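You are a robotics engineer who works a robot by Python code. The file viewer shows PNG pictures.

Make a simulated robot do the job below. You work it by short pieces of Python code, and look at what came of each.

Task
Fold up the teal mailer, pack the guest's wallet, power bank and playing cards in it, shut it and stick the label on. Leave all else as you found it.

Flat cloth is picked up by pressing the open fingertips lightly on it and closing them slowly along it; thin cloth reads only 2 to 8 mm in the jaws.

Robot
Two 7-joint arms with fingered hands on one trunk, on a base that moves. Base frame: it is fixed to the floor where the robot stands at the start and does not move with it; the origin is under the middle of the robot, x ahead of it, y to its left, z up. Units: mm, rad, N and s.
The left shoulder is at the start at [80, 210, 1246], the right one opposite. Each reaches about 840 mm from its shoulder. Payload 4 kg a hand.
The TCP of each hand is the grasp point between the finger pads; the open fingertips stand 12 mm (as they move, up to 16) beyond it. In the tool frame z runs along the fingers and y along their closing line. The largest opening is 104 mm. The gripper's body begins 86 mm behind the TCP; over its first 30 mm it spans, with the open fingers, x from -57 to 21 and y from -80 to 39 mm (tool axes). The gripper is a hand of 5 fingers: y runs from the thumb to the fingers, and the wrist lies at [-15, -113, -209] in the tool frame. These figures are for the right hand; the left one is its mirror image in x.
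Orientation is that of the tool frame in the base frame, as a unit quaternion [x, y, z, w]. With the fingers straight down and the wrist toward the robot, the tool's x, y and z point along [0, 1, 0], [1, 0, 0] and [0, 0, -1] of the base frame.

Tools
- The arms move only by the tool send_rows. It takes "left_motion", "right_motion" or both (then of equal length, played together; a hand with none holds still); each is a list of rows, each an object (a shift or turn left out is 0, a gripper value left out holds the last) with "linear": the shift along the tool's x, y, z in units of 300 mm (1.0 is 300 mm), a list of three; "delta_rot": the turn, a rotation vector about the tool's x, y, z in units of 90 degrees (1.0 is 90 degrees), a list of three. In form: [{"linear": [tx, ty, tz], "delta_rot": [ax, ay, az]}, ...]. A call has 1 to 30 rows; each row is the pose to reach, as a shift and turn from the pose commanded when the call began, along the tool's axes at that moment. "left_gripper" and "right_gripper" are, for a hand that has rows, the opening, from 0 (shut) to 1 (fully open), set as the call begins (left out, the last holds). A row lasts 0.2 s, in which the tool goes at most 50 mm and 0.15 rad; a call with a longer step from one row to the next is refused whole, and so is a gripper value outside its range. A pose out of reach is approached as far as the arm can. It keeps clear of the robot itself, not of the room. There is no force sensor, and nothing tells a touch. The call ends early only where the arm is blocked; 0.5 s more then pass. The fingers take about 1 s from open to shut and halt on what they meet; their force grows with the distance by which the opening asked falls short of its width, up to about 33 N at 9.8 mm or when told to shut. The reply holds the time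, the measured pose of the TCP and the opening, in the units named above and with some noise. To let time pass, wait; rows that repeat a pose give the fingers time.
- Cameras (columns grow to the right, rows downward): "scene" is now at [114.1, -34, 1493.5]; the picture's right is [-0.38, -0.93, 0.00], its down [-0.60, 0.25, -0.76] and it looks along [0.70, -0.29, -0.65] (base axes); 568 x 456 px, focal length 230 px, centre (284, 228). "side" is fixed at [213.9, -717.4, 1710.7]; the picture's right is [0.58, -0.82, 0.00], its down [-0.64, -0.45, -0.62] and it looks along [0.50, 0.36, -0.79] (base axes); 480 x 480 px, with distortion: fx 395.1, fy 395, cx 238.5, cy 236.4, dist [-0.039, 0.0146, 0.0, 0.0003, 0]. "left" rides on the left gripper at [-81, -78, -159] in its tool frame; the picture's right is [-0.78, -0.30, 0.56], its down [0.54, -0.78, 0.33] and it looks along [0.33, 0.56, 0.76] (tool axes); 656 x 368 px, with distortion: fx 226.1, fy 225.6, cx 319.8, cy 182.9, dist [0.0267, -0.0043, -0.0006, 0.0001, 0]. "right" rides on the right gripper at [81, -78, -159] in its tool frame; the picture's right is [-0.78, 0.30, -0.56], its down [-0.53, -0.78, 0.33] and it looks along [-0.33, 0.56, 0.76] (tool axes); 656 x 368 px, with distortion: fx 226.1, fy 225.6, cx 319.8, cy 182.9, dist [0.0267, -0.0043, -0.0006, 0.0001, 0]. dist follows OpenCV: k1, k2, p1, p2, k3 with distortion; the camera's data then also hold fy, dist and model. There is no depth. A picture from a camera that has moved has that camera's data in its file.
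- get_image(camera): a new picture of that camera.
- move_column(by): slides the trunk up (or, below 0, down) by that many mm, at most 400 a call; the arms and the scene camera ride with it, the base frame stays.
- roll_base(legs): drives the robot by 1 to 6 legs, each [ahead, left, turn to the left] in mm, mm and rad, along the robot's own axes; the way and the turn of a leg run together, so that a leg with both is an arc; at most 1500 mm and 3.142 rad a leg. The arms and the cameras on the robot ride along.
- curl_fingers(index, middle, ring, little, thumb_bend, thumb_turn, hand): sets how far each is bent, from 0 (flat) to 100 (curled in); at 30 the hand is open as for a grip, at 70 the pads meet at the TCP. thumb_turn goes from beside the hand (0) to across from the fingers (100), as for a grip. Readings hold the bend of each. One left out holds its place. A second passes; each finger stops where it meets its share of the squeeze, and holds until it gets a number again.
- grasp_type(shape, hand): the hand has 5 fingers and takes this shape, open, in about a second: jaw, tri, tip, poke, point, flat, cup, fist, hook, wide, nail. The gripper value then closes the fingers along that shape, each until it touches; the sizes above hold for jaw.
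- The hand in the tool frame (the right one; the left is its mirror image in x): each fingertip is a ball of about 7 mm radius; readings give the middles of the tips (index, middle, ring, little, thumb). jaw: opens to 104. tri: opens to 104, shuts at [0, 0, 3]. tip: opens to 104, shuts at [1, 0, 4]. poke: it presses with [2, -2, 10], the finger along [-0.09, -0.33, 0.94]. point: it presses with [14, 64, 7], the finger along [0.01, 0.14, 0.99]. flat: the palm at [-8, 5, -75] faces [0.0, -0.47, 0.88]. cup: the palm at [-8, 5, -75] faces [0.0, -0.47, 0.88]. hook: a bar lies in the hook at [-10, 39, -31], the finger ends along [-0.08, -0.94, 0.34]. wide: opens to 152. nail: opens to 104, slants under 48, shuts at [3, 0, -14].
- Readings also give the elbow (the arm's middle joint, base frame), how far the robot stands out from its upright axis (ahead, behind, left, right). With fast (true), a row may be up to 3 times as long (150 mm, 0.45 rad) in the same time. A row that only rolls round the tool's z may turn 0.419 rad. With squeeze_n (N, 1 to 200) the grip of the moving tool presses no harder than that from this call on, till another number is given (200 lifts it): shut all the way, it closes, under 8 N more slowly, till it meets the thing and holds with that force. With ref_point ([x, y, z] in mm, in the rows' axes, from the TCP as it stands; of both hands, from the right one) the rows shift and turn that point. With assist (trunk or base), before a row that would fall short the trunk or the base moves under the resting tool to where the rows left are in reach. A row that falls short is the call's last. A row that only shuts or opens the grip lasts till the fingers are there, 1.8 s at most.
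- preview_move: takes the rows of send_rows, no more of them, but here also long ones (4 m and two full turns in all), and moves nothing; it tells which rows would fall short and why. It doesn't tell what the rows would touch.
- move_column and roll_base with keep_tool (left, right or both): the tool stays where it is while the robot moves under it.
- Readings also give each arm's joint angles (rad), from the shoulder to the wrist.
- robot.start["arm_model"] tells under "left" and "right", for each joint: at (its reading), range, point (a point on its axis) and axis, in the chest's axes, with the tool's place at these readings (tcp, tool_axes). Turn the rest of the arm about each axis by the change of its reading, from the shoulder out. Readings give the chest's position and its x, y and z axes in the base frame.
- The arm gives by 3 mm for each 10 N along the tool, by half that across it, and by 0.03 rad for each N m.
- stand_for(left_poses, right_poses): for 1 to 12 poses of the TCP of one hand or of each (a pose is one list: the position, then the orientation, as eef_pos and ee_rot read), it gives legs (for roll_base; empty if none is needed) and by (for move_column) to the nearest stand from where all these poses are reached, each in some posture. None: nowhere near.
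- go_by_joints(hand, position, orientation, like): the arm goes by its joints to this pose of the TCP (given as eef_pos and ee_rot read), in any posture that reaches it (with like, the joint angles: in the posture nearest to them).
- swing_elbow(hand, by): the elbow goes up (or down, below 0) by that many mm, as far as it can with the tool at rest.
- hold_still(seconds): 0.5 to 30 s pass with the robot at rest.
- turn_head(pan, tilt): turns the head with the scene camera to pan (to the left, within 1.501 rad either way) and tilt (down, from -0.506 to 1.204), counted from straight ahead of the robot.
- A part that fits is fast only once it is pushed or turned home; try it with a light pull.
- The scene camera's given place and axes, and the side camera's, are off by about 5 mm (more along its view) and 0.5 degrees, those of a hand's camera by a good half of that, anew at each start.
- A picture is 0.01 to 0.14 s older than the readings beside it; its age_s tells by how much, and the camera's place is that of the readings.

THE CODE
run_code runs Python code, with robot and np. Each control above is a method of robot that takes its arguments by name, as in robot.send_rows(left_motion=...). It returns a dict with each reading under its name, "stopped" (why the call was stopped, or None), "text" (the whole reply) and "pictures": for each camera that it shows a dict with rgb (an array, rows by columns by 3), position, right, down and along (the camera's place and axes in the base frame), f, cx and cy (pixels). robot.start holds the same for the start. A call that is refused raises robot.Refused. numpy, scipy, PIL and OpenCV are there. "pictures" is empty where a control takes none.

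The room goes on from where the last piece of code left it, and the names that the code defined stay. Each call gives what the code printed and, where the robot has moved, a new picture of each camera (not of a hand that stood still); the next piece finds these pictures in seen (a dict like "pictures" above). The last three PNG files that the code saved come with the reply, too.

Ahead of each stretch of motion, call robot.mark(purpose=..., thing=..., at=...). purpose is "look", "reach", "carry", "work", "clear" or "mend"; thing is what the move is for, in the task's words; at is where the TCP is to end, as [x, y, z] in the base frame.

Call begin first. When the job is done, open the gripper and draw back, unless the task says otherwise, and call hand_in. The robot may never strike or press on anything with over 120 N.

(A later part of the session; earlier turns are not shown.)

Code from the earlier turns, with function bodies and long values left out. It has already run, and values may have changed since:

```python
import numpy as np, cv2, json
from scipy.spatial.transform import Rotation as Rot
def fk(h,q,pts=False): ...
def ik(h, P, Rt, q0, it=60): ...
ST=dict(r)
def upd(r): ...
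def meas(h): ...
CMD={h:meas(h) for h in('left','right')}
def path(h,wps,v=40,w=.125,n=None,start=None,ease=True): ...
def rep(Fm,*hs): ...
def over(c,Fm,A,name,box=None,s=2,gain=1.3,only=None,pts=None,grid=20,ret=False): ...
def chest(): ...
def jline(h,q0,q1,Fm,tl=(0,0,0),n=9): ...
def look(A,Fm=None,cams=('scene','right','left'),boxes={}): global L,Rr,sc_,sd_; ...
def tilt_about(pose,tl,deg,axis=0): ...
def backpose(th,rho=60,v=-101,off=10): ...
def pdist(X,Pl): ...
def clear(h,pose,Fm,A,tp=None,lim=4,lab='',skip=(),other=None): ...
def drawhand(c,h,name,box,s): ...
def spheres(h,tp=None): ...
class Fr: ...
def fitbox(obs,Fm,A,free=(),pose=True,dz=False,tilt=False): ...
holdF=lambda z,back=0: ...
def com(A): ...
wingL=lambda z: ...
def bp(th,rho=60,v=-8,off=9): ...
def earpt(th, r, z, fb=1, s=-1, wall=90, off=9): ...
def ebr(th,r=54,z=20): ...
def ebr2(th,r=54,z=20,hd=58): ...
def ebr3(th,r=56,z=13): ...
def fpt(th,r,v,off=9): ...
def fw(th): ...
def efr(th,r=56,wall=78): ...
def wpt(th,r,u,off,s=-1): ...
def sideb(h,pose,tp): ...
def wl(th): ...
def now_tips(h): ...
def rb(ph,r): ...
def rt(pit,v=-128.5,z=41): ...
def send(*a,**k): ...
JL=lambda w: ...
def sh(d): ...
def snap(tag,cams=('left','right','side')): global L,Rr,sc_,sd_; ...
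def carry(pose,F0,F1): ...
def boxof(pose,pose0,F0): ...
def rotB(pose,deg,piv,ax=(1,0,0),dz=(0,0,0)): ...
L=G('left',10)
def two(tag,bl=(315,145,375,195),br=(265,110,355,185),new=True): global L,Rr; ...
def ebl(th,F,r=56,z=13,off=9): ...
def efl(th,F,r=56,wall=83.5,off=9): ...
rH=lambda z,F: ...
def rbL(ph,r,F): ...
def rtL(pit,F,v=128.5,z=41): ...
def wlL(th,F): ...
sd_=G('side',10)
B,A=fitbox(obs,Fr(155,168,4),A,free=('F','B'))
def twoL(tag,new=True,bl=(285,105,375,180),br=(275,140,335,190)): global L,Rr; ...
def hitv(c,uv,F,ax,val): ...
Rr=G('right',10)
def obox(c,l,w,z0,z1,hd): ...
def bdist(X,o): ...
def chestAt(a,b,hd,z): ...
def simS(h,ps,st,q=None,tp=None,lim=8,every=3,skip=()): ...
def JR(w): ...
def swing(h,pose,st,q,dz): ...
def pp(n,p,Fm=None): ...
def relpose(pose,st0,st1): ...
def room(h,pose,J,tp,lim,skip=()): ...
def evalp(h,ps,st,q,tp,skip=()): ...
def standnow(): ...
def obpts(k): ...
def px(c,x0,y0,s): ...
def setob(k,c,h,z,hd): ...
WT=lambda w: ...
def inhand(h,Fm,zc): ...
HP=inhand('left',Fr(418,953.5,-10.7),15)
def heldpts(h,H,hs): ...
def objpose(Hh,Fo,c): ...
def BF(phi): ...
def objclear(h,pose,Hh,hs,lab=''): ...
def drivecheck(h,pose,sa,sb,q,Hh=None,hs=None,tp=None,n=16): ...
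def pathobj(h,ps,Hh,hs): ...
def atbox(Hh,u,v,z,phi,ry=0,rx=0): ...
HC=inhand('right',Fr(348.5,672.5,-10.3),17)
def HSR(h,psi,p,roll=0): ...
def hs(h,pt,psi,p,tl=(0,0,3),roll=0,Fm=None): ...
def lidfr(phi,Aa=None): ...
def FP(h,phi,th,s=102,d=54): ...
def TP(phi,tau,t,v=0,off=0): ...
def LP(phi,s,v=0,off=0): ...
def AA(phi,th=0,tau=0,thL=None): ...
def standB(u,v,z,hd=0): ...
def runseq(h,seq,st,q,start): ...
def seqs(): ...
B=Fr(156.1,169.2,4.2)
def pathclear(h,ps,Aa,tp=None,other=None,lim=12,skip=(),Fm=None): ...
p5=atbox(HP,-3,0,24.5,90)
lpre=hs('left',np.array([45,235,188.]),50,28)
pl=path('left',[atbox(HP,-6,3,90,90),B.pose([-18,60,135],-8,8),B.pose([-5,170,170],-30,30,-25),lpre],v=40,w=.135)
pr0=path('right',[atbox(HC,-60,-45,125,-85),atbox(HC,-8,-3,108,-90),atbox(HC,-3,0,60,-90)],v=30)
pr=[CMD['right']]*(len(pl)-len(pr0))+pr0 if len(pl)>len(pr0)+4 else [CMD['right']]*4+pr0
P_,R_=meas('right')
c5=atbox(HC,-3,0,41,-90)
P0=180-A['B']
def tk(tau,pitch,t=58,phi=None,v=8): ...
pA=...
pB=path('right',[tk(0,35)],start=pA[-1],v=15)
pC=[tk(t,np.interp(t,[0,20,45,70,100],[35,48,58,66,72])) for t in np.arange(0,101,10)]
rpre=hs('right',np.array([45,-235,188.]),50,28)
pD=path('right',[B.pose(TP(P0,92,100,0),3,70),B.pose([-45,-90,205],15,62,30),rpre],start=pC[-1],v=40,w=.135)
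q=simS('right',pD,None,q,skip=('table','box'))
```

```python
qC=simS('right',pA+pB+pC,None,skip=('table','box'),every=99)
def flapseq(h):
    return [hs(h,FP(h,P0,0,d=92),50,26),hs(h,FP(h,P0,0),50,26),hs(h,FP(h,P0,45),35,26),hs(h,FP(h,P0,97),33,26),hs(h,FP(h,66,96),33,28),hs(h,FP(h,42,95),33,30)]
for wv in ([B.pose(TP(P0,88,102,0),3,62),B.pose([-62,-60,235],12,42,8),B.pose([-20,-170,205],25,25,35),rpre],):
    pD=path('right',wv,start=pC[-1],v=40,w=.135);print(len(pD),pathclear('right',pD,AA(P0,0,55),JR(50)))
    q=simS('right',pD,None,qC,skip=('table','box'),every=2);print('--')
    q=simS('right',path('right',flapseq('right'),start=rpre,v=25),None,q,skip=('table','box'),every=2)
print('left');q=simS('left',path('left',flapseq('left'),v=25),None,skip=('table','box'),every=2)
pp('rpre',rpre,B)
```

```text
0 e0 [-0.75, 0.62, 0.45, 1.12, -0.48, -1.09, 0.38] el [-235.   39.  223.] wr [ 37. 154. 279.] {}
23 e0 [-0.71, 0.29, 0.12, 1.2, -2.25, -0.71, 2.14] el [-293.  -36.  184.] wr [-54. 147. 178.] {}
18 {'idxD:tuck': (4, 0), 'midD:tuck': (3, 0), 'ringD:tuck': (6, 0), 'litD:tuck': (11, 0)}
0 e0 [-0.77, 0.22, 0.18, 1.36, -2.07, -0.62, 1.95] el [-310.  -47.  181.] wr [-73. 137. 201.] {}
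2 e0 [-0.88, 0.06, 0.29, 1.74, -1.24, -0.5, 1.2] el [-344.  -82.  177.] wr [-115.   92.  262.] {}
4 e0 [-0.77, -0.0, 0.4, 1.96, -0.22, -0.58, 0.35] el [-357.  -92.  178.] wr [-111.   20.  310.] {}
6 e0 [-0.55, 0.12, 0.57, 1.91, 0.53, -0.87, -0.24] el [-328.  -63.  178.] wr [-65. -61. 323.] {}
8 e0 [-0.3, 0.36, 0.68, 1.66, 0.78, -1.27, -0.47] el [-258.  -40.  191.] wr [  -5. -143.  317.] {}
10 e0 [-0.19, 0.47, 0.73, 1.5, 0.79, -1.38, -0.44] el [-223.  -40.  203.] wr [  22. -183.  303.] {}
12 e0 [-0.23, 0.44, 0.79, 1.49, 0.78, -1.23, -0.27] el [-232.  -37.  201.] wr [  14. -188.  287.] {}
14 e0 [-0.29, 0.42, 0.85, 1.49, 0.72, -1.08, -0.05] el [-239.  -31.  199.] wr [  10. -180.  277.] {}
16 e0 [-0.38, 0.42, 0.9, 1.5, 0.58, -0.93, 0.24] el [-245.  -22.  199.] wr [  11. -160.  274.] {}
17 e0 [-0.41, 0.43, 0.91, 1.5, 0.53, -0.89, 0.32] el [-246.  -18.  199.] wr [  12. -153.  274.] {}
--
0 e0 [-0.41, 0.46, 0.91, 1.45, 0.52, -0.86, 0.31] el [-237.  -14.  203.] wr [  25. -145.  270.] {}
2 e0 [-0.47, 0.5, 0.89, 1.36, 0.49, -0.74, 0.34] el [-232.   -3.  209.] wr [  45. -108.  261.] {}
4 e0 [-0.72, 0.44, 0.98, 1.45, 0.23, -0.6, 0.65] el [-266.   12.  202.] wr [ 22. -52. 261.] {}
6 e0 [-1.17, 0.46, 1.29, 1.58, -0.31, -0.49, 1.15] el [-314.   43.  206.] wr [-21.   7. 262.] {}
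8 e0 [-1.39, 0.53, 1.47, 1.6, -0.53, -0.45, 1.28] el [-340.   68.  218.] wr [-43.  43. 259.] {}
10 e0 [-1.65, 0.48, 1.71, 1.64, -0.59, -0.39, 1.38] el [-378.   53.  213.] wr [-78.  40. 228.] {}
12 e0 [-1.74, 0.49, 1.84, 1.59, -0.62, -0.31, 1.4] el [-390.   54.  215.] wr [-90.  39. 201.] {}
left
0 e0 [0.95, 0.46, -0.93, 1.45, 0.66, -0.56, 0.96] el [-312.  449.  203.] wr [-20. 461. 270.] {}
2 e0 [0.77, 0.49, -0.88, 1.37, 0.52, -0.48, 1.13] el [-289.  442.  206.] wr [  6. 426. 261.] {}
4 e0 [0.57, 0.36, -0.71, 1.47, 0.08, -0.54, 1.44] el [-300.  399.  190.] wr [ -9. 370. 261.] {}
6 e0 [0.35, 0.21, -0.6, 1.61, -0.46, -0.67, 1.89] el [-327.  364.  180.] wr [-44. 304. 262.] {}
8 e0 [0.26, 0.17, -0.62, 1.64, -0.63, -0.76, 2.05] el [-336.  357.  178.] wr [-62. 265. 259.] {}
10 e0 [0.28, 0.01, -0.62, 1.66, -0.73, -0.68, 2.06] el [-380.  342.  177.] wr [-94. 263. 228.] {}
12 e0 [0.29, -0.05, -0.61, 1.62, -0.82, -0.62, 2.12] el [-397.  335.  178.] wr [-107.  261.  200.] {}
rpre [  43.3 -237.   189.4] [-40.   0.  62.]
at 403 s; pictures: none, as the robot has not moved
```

```python
def ikw(h,pose,q):
    C,Ax=chest();q,e,er,J=ik(h,Ax.T@(pose[0]-C),Ax.T@pose[1],q,100);return q,e
def fkw(h,q):
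    C,Ax=chest();P,R=fk(h,q);return (C+Ax@P,Ax@R)
wd=B.pose([-62,0,226],3,62)
q1=simS('right',path('right',[B.pose(TP(P0,92,100,4),1,68),wd],start=pC[-1]),None,qC,skip=('table','box'))
rpre=hs('right',np.array([45,-235,188.]),50,28)
q2,e=ikw('right',rpre,np.array([1.1,.65,-1.25,1.5,.5,-.5,1.3]));print(q2.round(2),e)
ps=[fkw('right',q1+(q2-q1)*t) for t in np.linspace(0,1,11)]
for p in ps: pp('',p,B)
print(pathclear('right',ps,AA(P0,0,52),JR(50),lim=30))
q=simS('right',path('right',flapseq('right'),start=rpre,v=25),None,q2,skip=('table','box'),every=2)
```

```text
0 e0 [-0.75, 0.24, 0.14, 1.29, -2.16, -0.68, 2.05] el [-305.  -45.  181.] wr [-70. 143. 188.] {}
3 e0 [-0.9, 0.03, 0.17, 1.64, -1.71, -0.67, 1.63] el [-348.  -92.  177.] wr [-140.  120.  224.] {}
[ 1.1  0.6 -1.3  1.5  0.6 -0.5  1.3] 0.012766680846713008
 [-62.   0. 226.] [ 3. 62.  0.]
 [-40.2  -5.1 218.2] [ 1.7 56.3  9.7]
 [-18.  -10.6 216.6] [ 0.3 51.6 18.8]
 [  3.9 -18.8 219.6] [-0.9 47.6 27.1]
 [ 24.3 -31.6 224.9] [-2.1 44.  34.4]
 [ 41.8 -50.1 229.7] [-3.5 40.5 40.9]
 [ 55.1 -75.1 231.9] [-5.7 36.4 46.6]
 [  63.  -106.7  229.6] [-9.4 31.1 51.5]
 [  64.4 -144.6  221.7] [-15.7  23.9  55.9]
 [  58.2 -188.4  208.1] [-25.6  13.8  59.5]
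 [  43.2 -237.   189.4] [-40.   0.  62.]
{'idxP:tuck': (-5, 4), 'idxD:tuck': (-9, 4), 'midP:tuck': (-10, 4), 'midD:tuck': (-10, 4), 'ringP:tuck': (-4, 5), 'ringD:tuck': (-7, 5), 'idxD:lid': (11, 6), 'midD:lid': (-2, 6), 'ringD:lid': (-3, 6), 'litP:tuck': (16, 5), 'litD:tuck': (11, 5), 'palm:tuck': (12, 5), 'litD:lid': (16, 6), 'ringD:fR': (-3, 6), 'litD:fR': (2, 7), 'midP:lid': (28, 6), 'ringP:lid': (29, 6), 'thM:tuck': (23, 7), 'thD:tuck': (24, 7), 'idxD:fR': (17, 7), 'midD:fR': (7, 7), 'ringP:fR': (29, 6)}
0 e0 [1.04, 0.62, -1.25, 1.45, 0.54, -0.46, 1.32] el [-259. -234.  230.] wr [  25. -145.  270.] {}
2 e0 [0.84, 0.6, -1.12, 1.36, 0.39, -0.42, 1.44] el [-236. -209.  225.] wr [  45. -108.  261.] {}
4 e0 [0.63, 0.42, -0.91, 1.45, -0.03, -0.54, 1.67] el [-253. -157.  199.] wr [ 22. -52. 261.] {}
6 e0 [0.42, 0.27, -0.78, 1.58, -0.5, -0.72, 2.02] el [-282. -120.  185.] wr [-21.   7. 262.] {}
8 e0 [0.33, 0.23, -0.8, 1.6, -0.65, -0.82, 2.15] el [-288. -112.  183.] wr [-43.  43. 259.] {}
10 e0 [0.38, 0.06, -0.8, 1.64, -0.76, -0.73, 2.14] el [-340.  -98.  177.] wr [-78.  40. 228.] {}
12 e0 [0.4, -0.01, -0.79, 1.59, -0.85, -0.66, 2.19] el [-360.  -91.  178.] wr [-90.  40. 201.] {}
at 403 s; pictures: none, as the robot has not moved
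```

```python
def jtest(pa,qa,pb_,like,Aa,tp):
    qb,e=ikw('right',pb_,np.array(like));ps=[fkw('right',qa+(qb-qa)*t) for t in np.linspace(0,1,9)]
    print(qa.round(2),qb.round(2),'%.1f'%e,[B.l(p[0]).round().tolist() for p in ps[::2]],pathclear('right',ps,Aa,tp,lim=30));return qb
qn=np.array(ST['right_joint angles'])
pa=B.pose([-25,8,125],0,5);qa=simS('right',path('right',[B.pose([-6,8,85],0,0),pa]),None,skip=('table','box'),every=99)
jtest(pa,qa,B.pose([-10,8,330],0,30),[0.05,0.9,-0.8,1.6,-0.1,-1.3,0.8],A,JR(74))
pa=B.pose([-62,-70,235],12,42,8);qa=simS('right',path('right',[B.pose(TP(P0,88,102,0),3,62),pa],start=pC[-1]),None,qC,skip=('table','box'),every=99)
jtest(pa,qa,rpre,[1.1,.65,-1.25,1.5,.5,-.5,1.3],AA(P0,0,52),JR(50))
pa=B.pose([-70,-130,225],0,35,20);qa=simS('right',path('right',[B.pose(TP(P0,88,102,0),3,62),pa],start=pC[-1]),None,qC,skip=('table','box'),every=99)
jtest(pa,qa,rpre,[1.1,.65,-1.25,1.5,.5,-.5,1.3],AA(P0,0,52),JR(50))
```

```text
0 e0 [-0.75, 0.63, 0.45, 1.09, -0.49, -1.06, 0.39] el [-233.   39.  224.] wr [ 40. 154. 271.] {}
3 e0 [-0.82, 0.56, 0.43, 1.37, -0.5, -1.19, 0.39] el [-254.   34.  214.] wr [  1. 151. 324.] {}
[-0.8  0.6  0.4  1.4 -0.5 -1.2  0.4] [-0.   0.9 -0.9  1.7 -0.2 -1.5  0.9] 0.1 [[-25.0, 8.0, 125.0], [3.0, 21.0, 213.0], [11.0, 24.0, 283.0], [4.0, 21.0, 324.0], [-10.0, 8.0, 330.0]] {'idxD:lid': (27, 2), 'midD:lid': (27, 2), 'ringD:lid': (28, 2), 'idxP:tuck': (25, 3), 'idxD:tuck': (22, 4), 'midP:tuck': (24, 3), 'midD:tuck': (22, 4), 'ringD:tuck': (24, 3), 'ringP:tuck': (28, 3), 'litD:tuck': (28, 3)}
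0 e0 [-0.77, 0.23, 0.17, 1.34, -2.08, -0.63, 1.97] el [-309.  -46.  181.] wr [-72. 138. 199.] {}
5 e0 [-0.74, -0.01, 0.43, 1.97, -0.12, -0.59, 0.26] el [-359.  -93.  178.] wr [-109.    7.  312.] {}
[-0.7 -0.   0.4  2.  -0.1 -0.6  0.3] [ 1.1  0.6 -1.3  1.5  0.6 -0.5  1.3] 0.0 [[-62.0, -70.0, 235.0], [-23.0, -41.0, 269.0], [19.0, -54.0, 295.0], [49.0, -117.0, 273.0], [43.0, -237.0, 189.0]] {'idxD:tuck': (19, 2), 'midD:tuck': (11, 3), 'ringD:tuck': (2, 3), 'litD:tuck': (1, 3), 'ringP:tuck': (29, 3), 'litP:tuck': (28, 4), 'thD:tuck': (1, 6), 'midD:fR': (28, 7), 'ringD:fR': (24, 7)}
0 e0 [-0.76, 0.23, 0.17, 1.33, -2.1, -0.63, 1.99] el [-307.  -45.  181.] wr [-70. 139. 197.] {}
7 e0 [-0.72, -0.06, 0.53, 2.04, -0.08, -0.72, 0.47] el [-370. -100.  179.] wr [-113.  -31.  320.] {}
[-0.7 -0.1  0.5  2.  -0.1 -0.7  0.5] [ 1.1  0.6 -1.3  1.5  0.6 -0.5  1.3] 0.0 [[-70.0, -130.0, 225.0], [-27.0, -82.0, 259.0], [17.0, -80.0, 294.0], [48.0, -127.0, 276.0], [43.0, -237.0, 189.0]] {'idxD:tuck': (13, 3), 'midD:tuck': (1, 3), 'ringD:tuck': (3, 3), 'litD:tuck': (19, 4), 'thD:tuck': (4, 6), 'ringD:fR': (28, 7)}
at 403 s; pictures: none, as the robot has not moved
```

```python
pa=B.pose([-42,8,125],0,5);pth=path('right',[B.pose([-5,8,82],0,0),B.pose([-18,8,108],0,2),pa],v=30);print(pathclear('right',pth,A,JR(74)))
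robot.mark(purpose='reach',thing='front flap of the mailer lid',at=tk(0,35)[0].tolist())
send(right=pth)
pbb=B.pose([-25,8,335],0,30)
qb=jtest(pa,np.array(ST['right_joint angles']),pbb,[0.05,0.9,-0.8,1.6,-0.1,-1.3,0.8],A,JR(74))
r=upd(robot.go_by_joints(hand='right',position=pbb[0].tolist(),orientation=Rot.from_matrix(pbb[1]).as_quat().tolist(),like=qb.tolist()));print(r['stopped']);CMD['right']=pbb;rep(B,'right')
snap('aboveTuck',('left','right','side'))
over(Rr,B,A,'a.png');over(sd_,B,A,'b.png',box=(230,200,480,480),s=4.2)
```

```text
{}
[-0.8  0.5  0.4  1.4 -0.5 -1.2  0.4] [-0.   0.8 -0.9  1.8 -0.2 -1.6  0.9] 0.0 [[-43.0, 9.0, 129.0], [-18.0, 25.0, 216.0], [-9.0, 30.0, 285.0], [-13.0, 24.0, 327.0], [-25.0, 8.0, 335.0]] {}
None
right tcp [-24.6   8.2 335.8] ypr [ 0.  29.9 -0.1] dev [0.4 0.2 0.8] 0.002 w 74.5 [41.0, 42.0, 42.0, 42.0, 41.0, 99.0] 
   tips [[15.7, 15.0, 353.9], [15.9, -2.8, 354.4], [13.3, -18.4, 358.1], [8.3, -35.2, 370.2], [-61.9, 7.7, 310.6]] 
   q [0.14, 1.063, -1.168, 1.766, -0.042, -1.595, 1.096] elbow [ -82.8 -124.1  321.6]
at 408 s; pictures: scene, right, side, a.png, b.png
```

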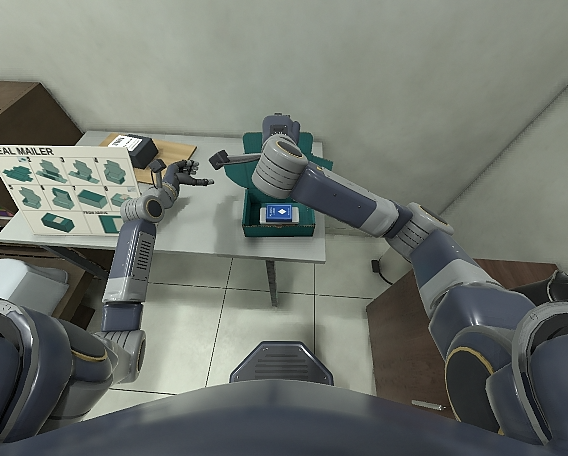

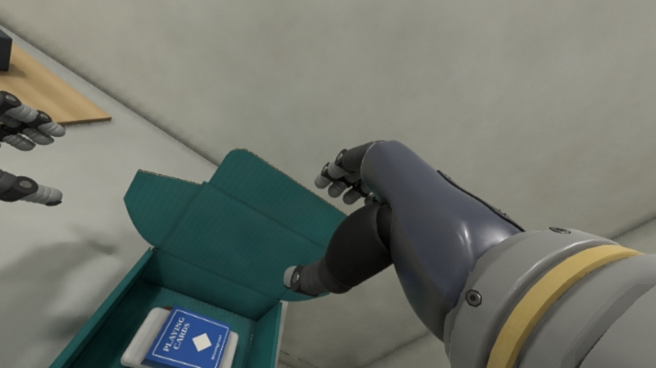

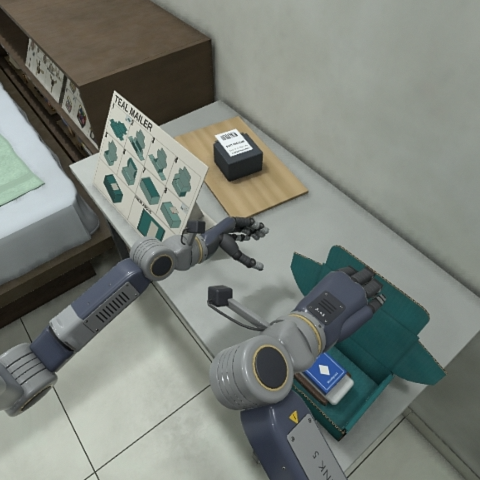

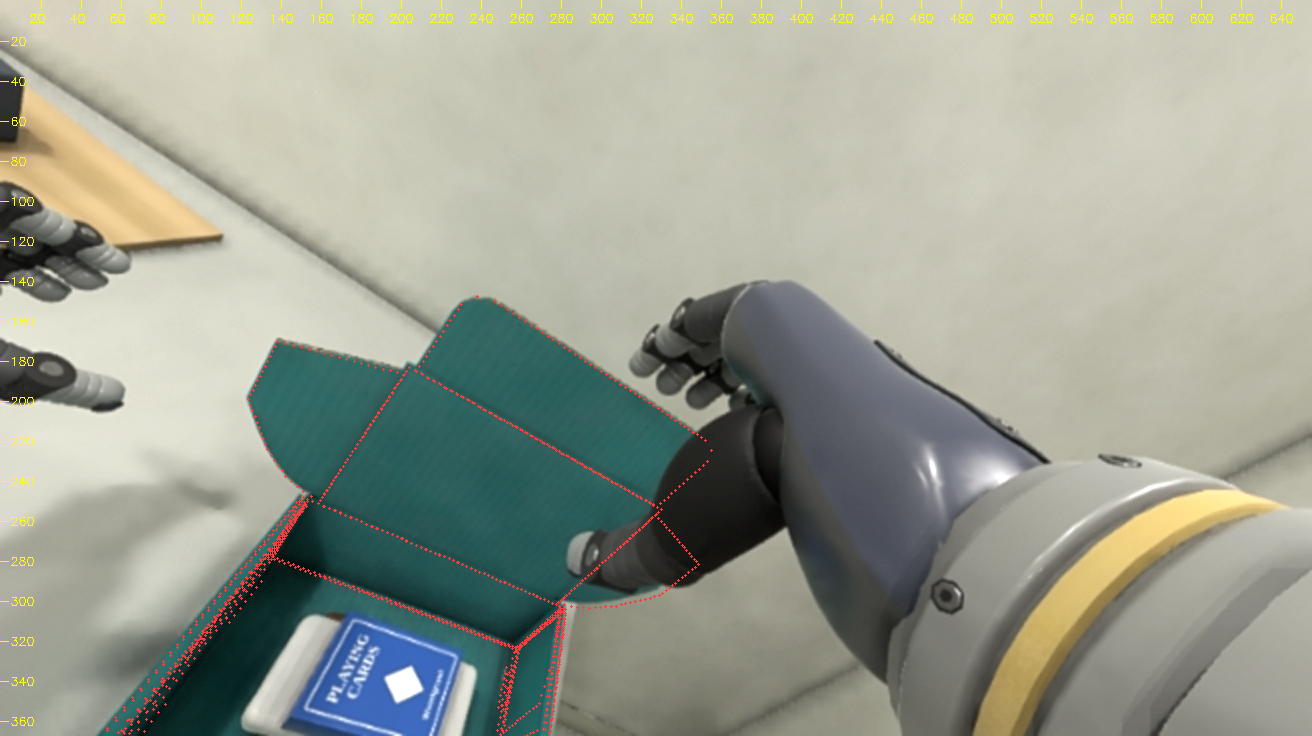

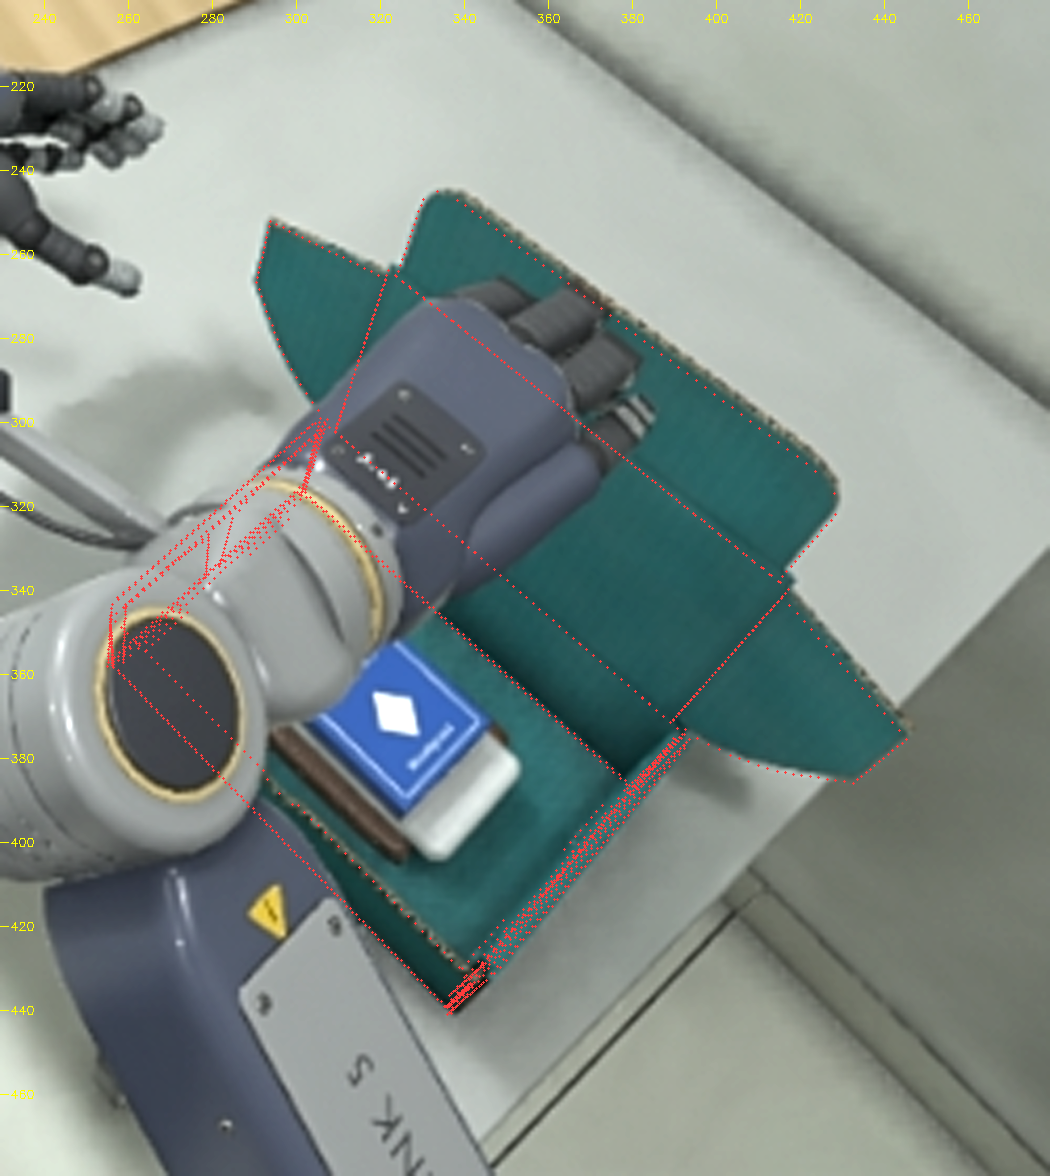

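```python
pA=path('right',[B.pose([50,8,320],0,34),tk(0,35,78),tk(0,35,57)],v=26);print(pathclear('right',pA,A,JR(42),lim=6))
send(right=pA,rg=42/152);rep(B,'right')
robot.mark(purpose='work',thing='front flap of the mailer lid',at=tk(100,72)[0].tolist())
send(right=[pA[-1]]*3,rg=0,squeeze_n=30);rep(B,'right')
snap('tuckPinch',('left','right','side'))
over(L,B,A,'a.png',box=(330,100,656,368),s=4);over(sd_,B,A,'b.png',box=(230,200,480,480),s=4.2);over(Rr,B,A,'c.png')
```

```text
{}
right tcp [ 82.    8.  287.1] ypr [ 0.1 34.9  0.2] dev [-1.  -0.  -0.7] 0.003 w 41.5 [54.0, 54.0, 54.0, 54.0, 54.0, 100.0] 
   tips [[107.2, 13.9, 299.9], [107.5, -2.9, 299.4], [106.5, -19.2, 303.4], [101.0, -34.4, 314.4], [59.7, 7.9, 267.7]] 
   q [0.124, 1.051, -1.194, 1.367, -0.152, -1.176, 1.189] elbow [ -83.1 -118.7  322.6]
right tcp [ 83.7   8.1 287.3] ypr [ 0.1 34.4  0.1] dev [ 0.6  0.1 -0.5] 0.011 w 0.0 [71.0, 71.0, 70.0, 69.0, 68.0, 100.0] 
   tips [[88.3, 13.9, 285.4], [89.2, -4.0, 287.8], [88.0, -18.9, 288.9], [85.9, -35.7, 304.1], [78.0, 8.5, 279.3]] 
   q [0.126, 1.054, -1.19, 1.365, -0.138, -1.175, 1.178] elbow [ -83.6 -122.   323.4]
at 413 s; pictures: scene, right, side, a.png, b.png, c.png
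```

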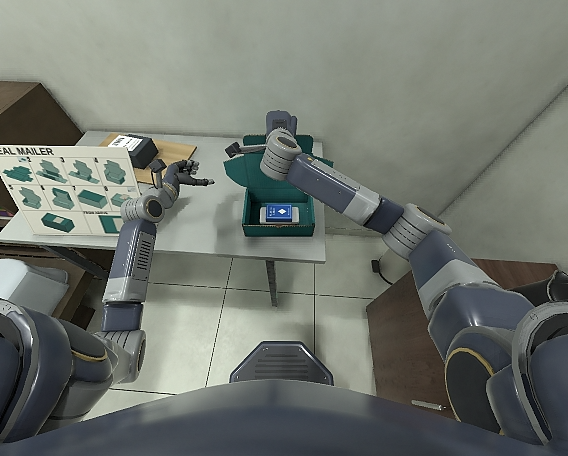

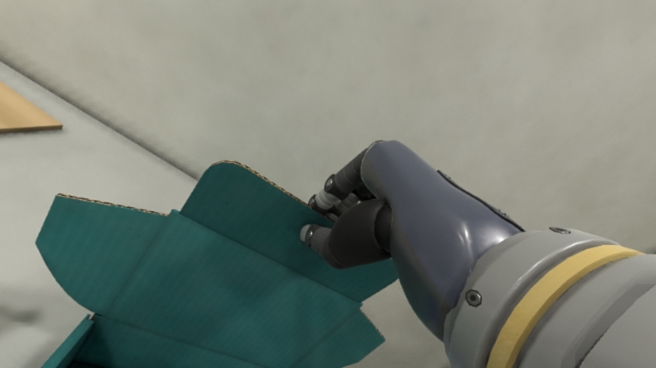

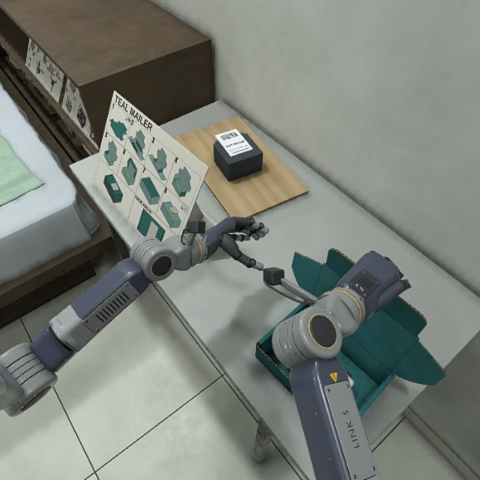

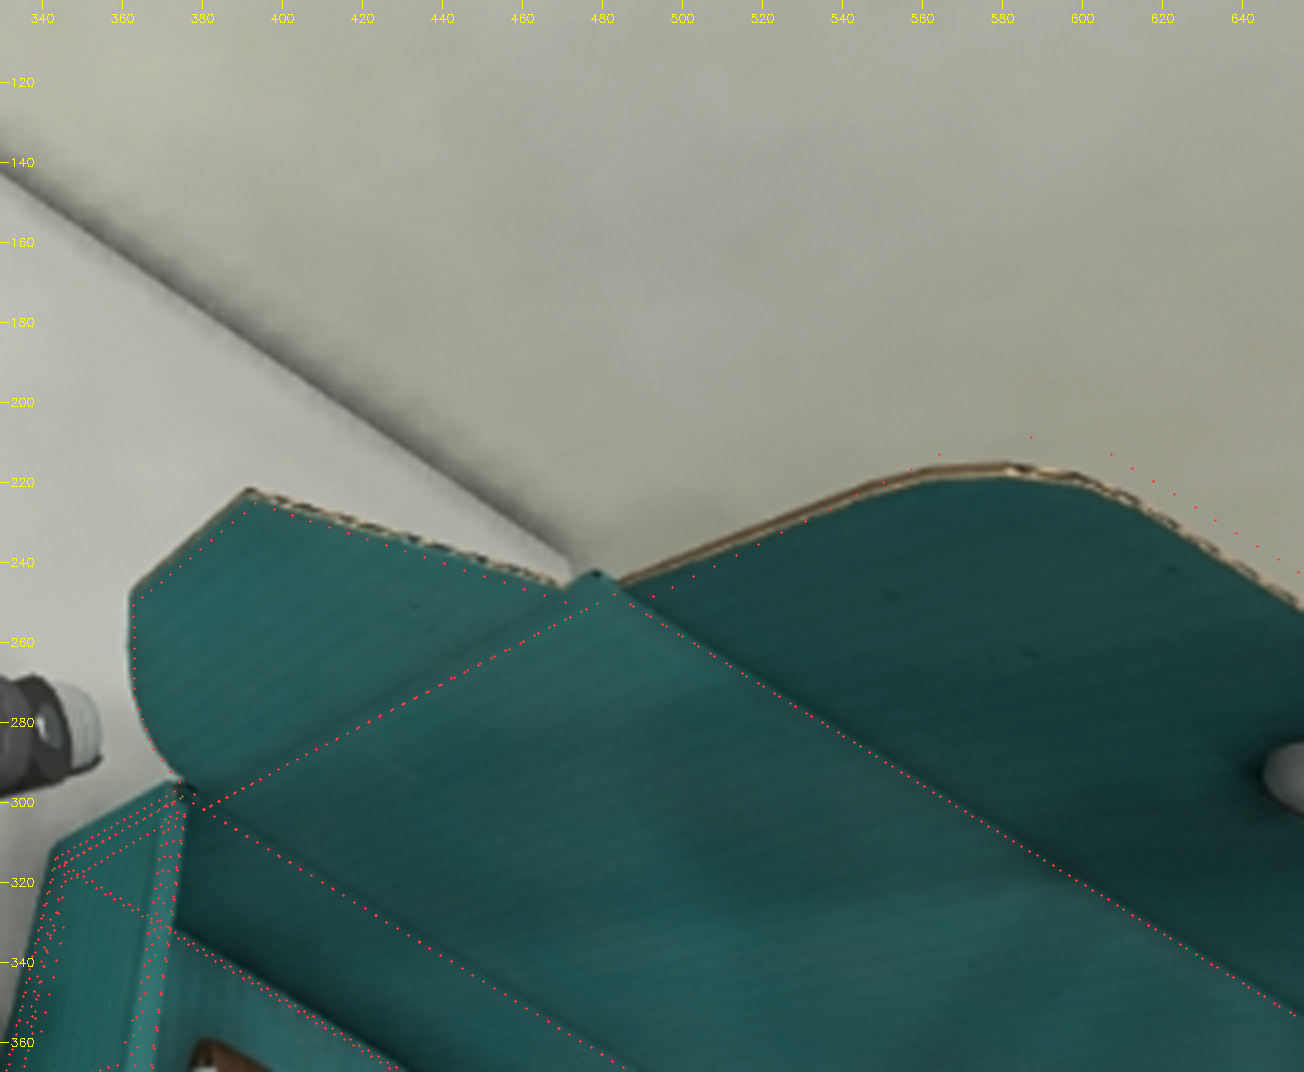

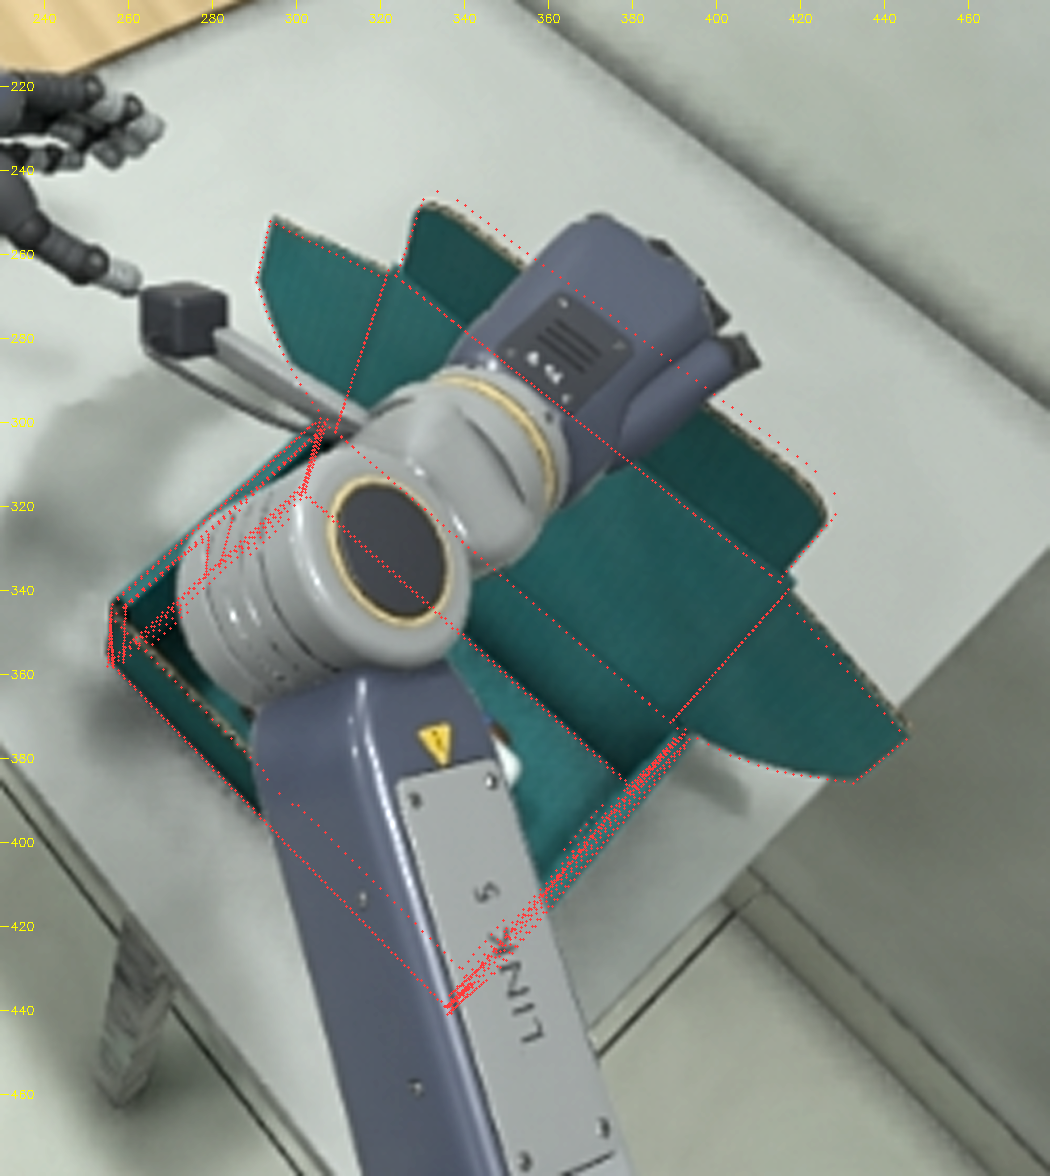

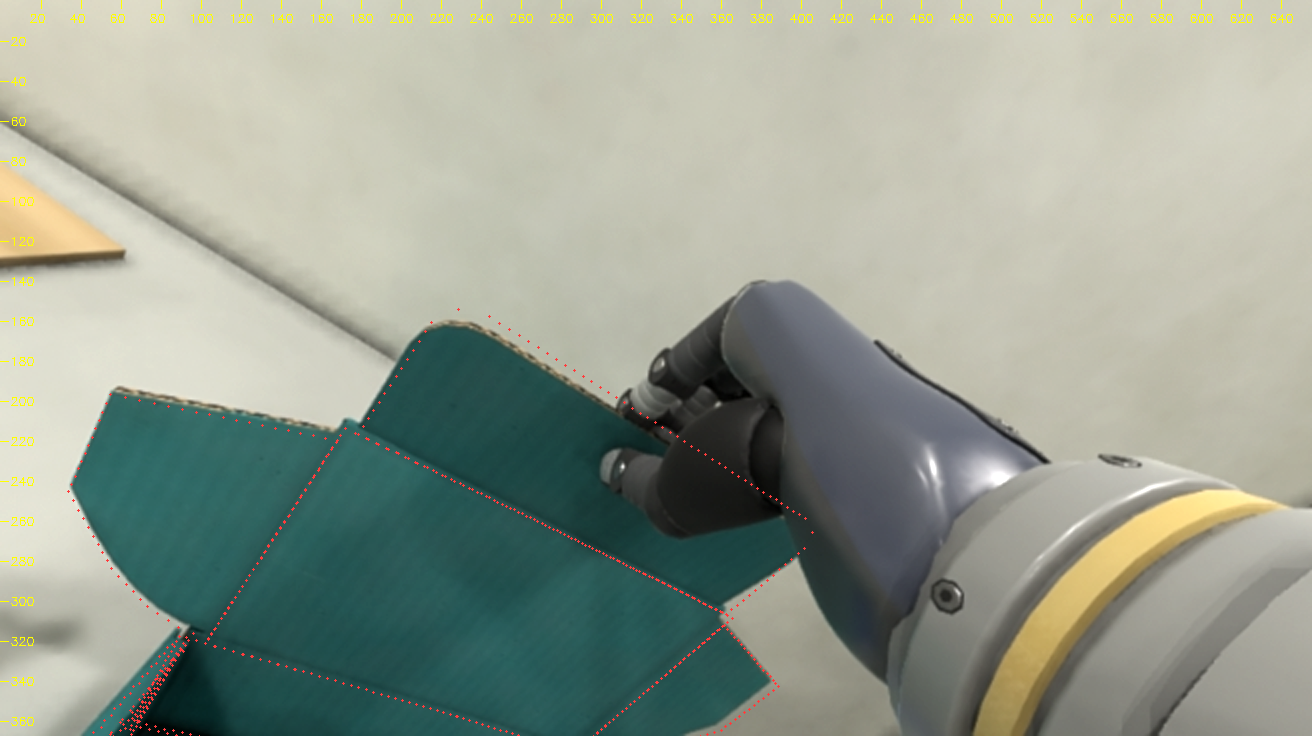

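```python
taus=[6,14,23,32,41,50,59,68,77,86,94,100]
pC=[tk(t,np.interp(t,[0,20,45,70,100],[35,48,58,66,72]),56) for t in taus]
send(right=pC);rep(B,'right')
snap('tuck100',('left','right','side'))
A1=AA(P0,0,100)
over(L,B,A1,'a.png',box=(330,100,656,368),s=4);over(sd_,B,A1,'b.png',box=(230,200,480,480),s=4.2);over(Rr,B,A1,'c.png')
```

```text
right tcp [ 24.7   9.  227.7] ypr [ 0.2 73.  -0.1] dev [-0.2  1.   6.5] 0.018 w 0.0 [71.0, 71.0, 71.0, 70.0, 69.0, 100.0] 
   tips [[29.5, 14.9, 229.1], [30.0, -1.7, 232.3], [24.5, -18.0, 231.1], [14.7, -33.9, 240.7], [25.2, 9.4, 217.9]] 
   q [0.204, 0.724, -1.604, 1.213, -1.288, -1.279, 2.005] elbow [-142.7 -134.5  253.6]
at 416 s; pictures: scene, right, side, a.png, b.png, c.png
```

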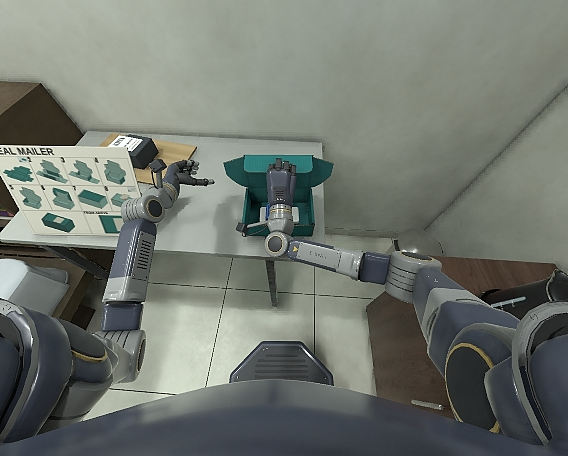

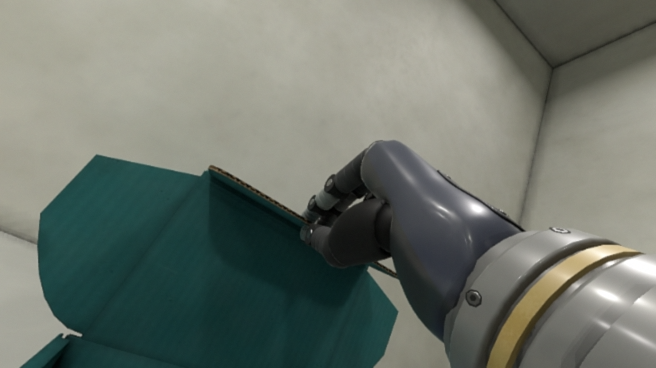

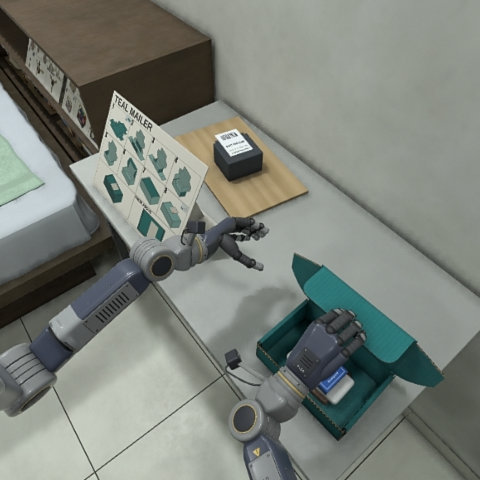

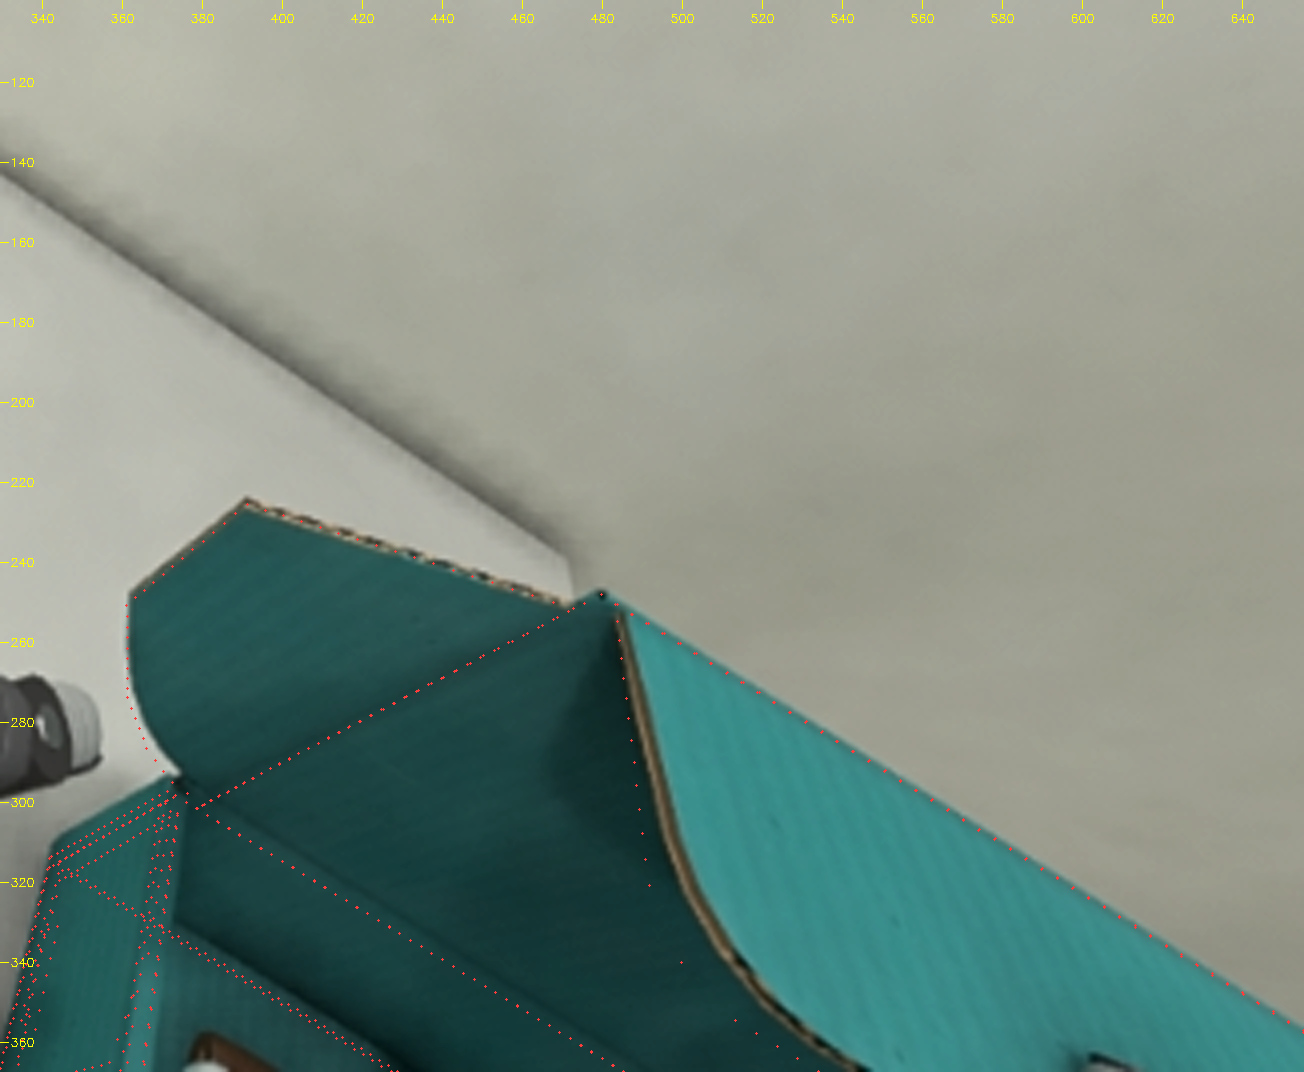

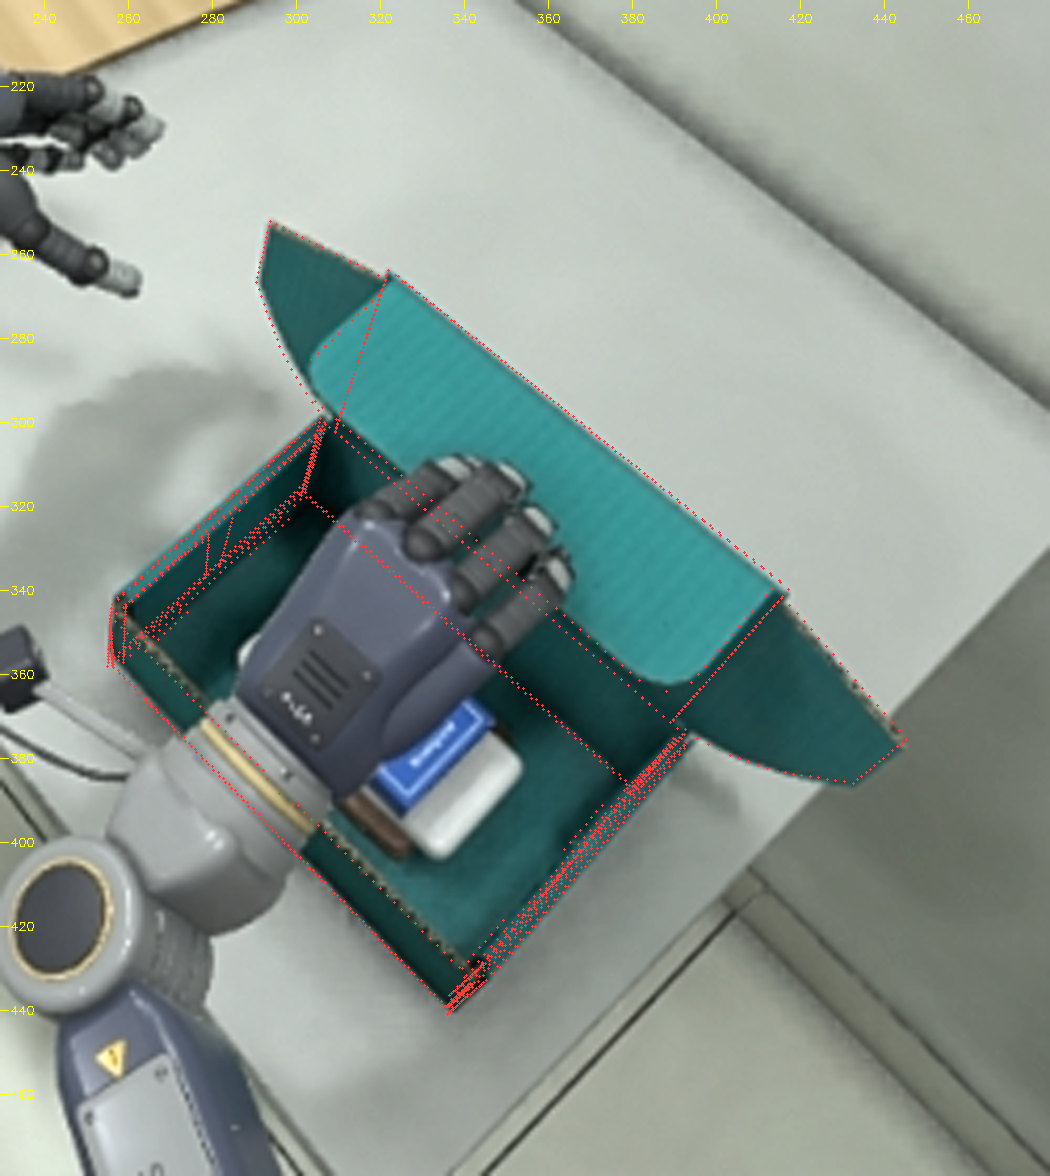

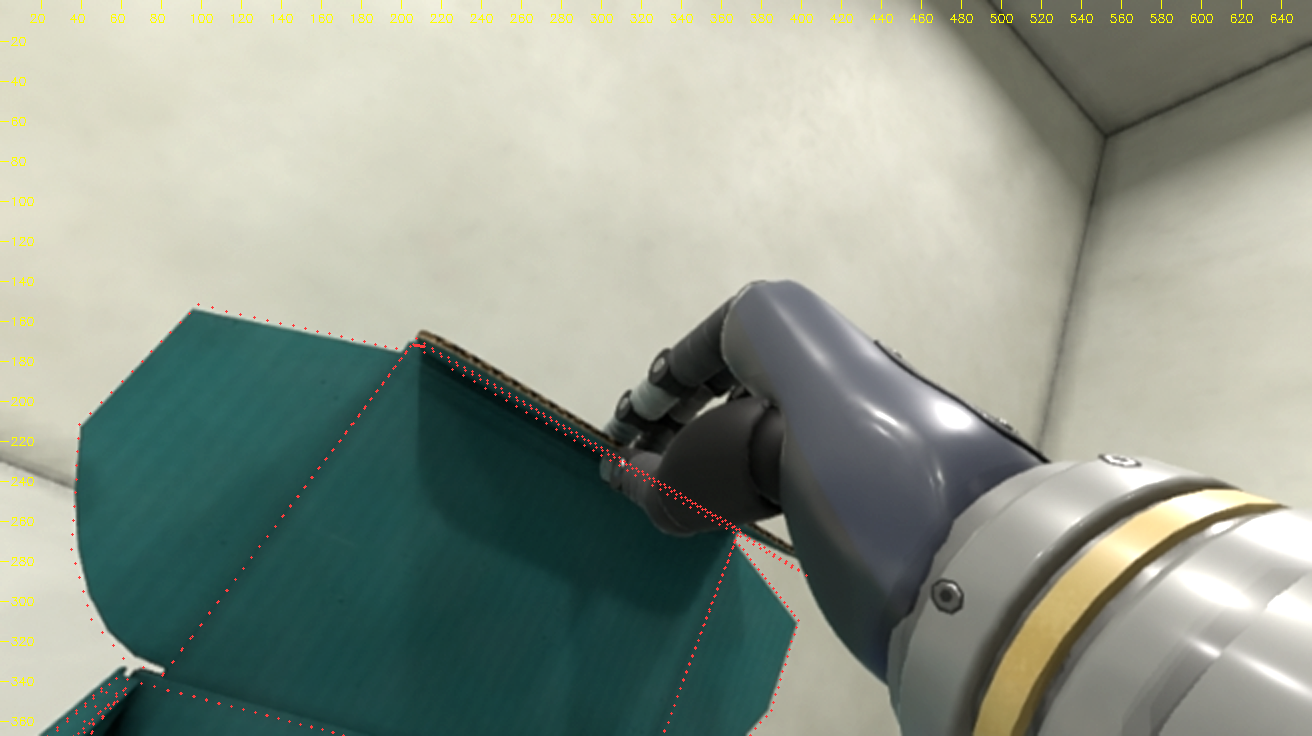

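```python
rpre=hs('right',np.array([45,-235,188.]),50,28)
pD=path('right',[B.pose(TP(P0,90,78,8),1,68),B.pose(TP(P0,88,108,0),3,62),B.pose([-55,-70,228],8,46,12),B.pose([-12,-180,203],5,28,42),rpre],v=40,w=.135);print(len(pD),pathclear('right',pD[2:],AA(P0,0,52),JR(55)))
q=simS('right',pD,None,skip=('table','box'),every=2);print('--')
q=simS('right',path('right',flapseq('right'),start=rpre,v=25),None,q,skip=('table','box'),every=3)
```

```text
14 {}
0 e0 [0.28, 0.69, -1.62, 1.35, -1.22, -1.23, 1.89] el [-156. -145.  248.] wr [-74. 141. 204.] {}
2 e0 [0.68, 0.62, -1.8, 1.75, -1.0, -1.07, 1.65] el [-206. -202.  236.] wr [-119.   85.  259.] {}
4 e0 [1.02, 0.75, -1.9, 1.92, -0.64, -0.84, 1.65] el [-235. -266.  263.] wr [-105.    4.  290.] {}
6 e0 [1.18, 0.91, -1.88, 1.85, -0.33, -0.54, 1.78] el [-252. -308.  299.] wr [-67. -71. 294.] {}
8 e0 [1.2, 1.1, -1.88, 1.67, -0.02, -0.22, 1.91] el [-244. -336.  347.] wr [ -23. -141.  291.] {}
10 e0 [1.21, 1.03, -1.82, 1.6, 0.06, -0.25, 2.0] el [-250. -328.  328.] wr [ -11. -154.  280.] {}
12 e0 [1.16, 0.97, -1.73, 1.52, 0.15, -0.32, 2.1] el [-244. -315.  312.] wr [   8. -155.  275.] {}
13 e0 [1.15, 0.96, -1.7, 1.5, 0.17, -0.34, 2.12] el [-241. -311.  308.] wr [  12. -153.  275.] {}
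--
0 e0 [1.09, 0.94, -1.66, 1.44, 0.16, -0.34, 2.13] el [-229. -302.  303.] wr [  25. -145.  270.] {}
3 e0 [0.87, 0.82, -1.49, 1.37, 0.01, -0.41, 2.16] el [-203. -254.  271.] wr [ 43. -82. 261.] {}
6 e0 [0.75, 0.48, -1.32, 1.57, -0.48, -0.83, 2.32] el [-248. -182.  209.] wr [-21.   7. 262.] {}
9 e0 [0.78, 0.31, -1.4, 1.63, -0.66, -0.9, 2.35] el [-284. -157.  192.] wr [-64.  41. 244.] {}
12 e0 [1.19, 0.11, -1.69, 1.59, -0.83, -0.74, 2.31] el [-342. -123.  180.] wr [-90.  40. 201.] {}
at 416 s; pictures: none, as the robot has not moved
```

```python
robot.mark(purpose='reach',thing='side flaps of the mailer lid',at=hs('right',FP('right',P0,0),50,26)[0].tolist())
send(right=[CMD['right']]+pD,rg=55/152)
upd(robot.grasp_type(shape='tri',hand='right'));upd(robot.grasp_type(shape='tri',hand='left'));rep(B)
print(ST['left_fingertips'],ST['right_fingertips'])
snap('preFlap',('left','right','side','scene'))
A1=AA(P0,0,48)
over(L,B,A1,'a.png',box=(300,100,656,368),s=4);over(sd_,B,A1,'b.png',box=(230,200,480,480),s=4.2);over(Rr,B,A1,'c.png',box=(0,100,356,368),s=4)
```

```text
left tcp [ 44.3 235.  189.8] ypr [ 39.6   0.5 -61.9] dev [ 1.  -2.1  0.4] 0.004 w 99.1 [30.0, 30.0, 93.0, 92.0, 33.0, 97.0] 
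   tips [[93.7, 267.3, 196.3], [88.9, 273.6, 180.3], [2.3, 274.3, 192.7], [-5.7, 280.3, 183.1], [0.3, 196.5, 188.3]] 
   q [1.014, 0.428, -0.949, 1.515, 0.677, -0.604, 0.909] elbow [-327.6  441.2  199.6]
right tcp [  42.7 -237.8  189.5] ypr [-39.9  -0.1  61.9] dev [-0.6 -0.7  0.1] 0.004 w 103.9 [30.0, 30.0, 95.0, 96.0, 30.0, 97.0] 
   tips [[91.5, -269.9, 196.4], [87.7, -276.2, 179.3], [-0.9, -279.4, 193.5], [-9.0, -287.3, 186.4], [-2.5, -198.1, 188.2]] 
   q [1.157, 0.972, -1.719, 1.517, 0.148, -0.351, 2.157] elbow [-242.  -314.1  311.8]
[[-8.8, 58.6, 3.2], [9.0, 58.9, 3.8], [24.3, -6.9, -51.8], [37.4, -9.2, -55.9], [0.6, -58.5, 1.6]] [[9.2, 58.1, 2.5], [-9.3, 59.2, 4.2], [-24.6, -6.8, -54.7], [-36.2, -8.0, -61.3], [-0.5, -60.1, 2.0]]
at 423 s; pictures: scene, right, left, side, a.png, b.png, c.png
```

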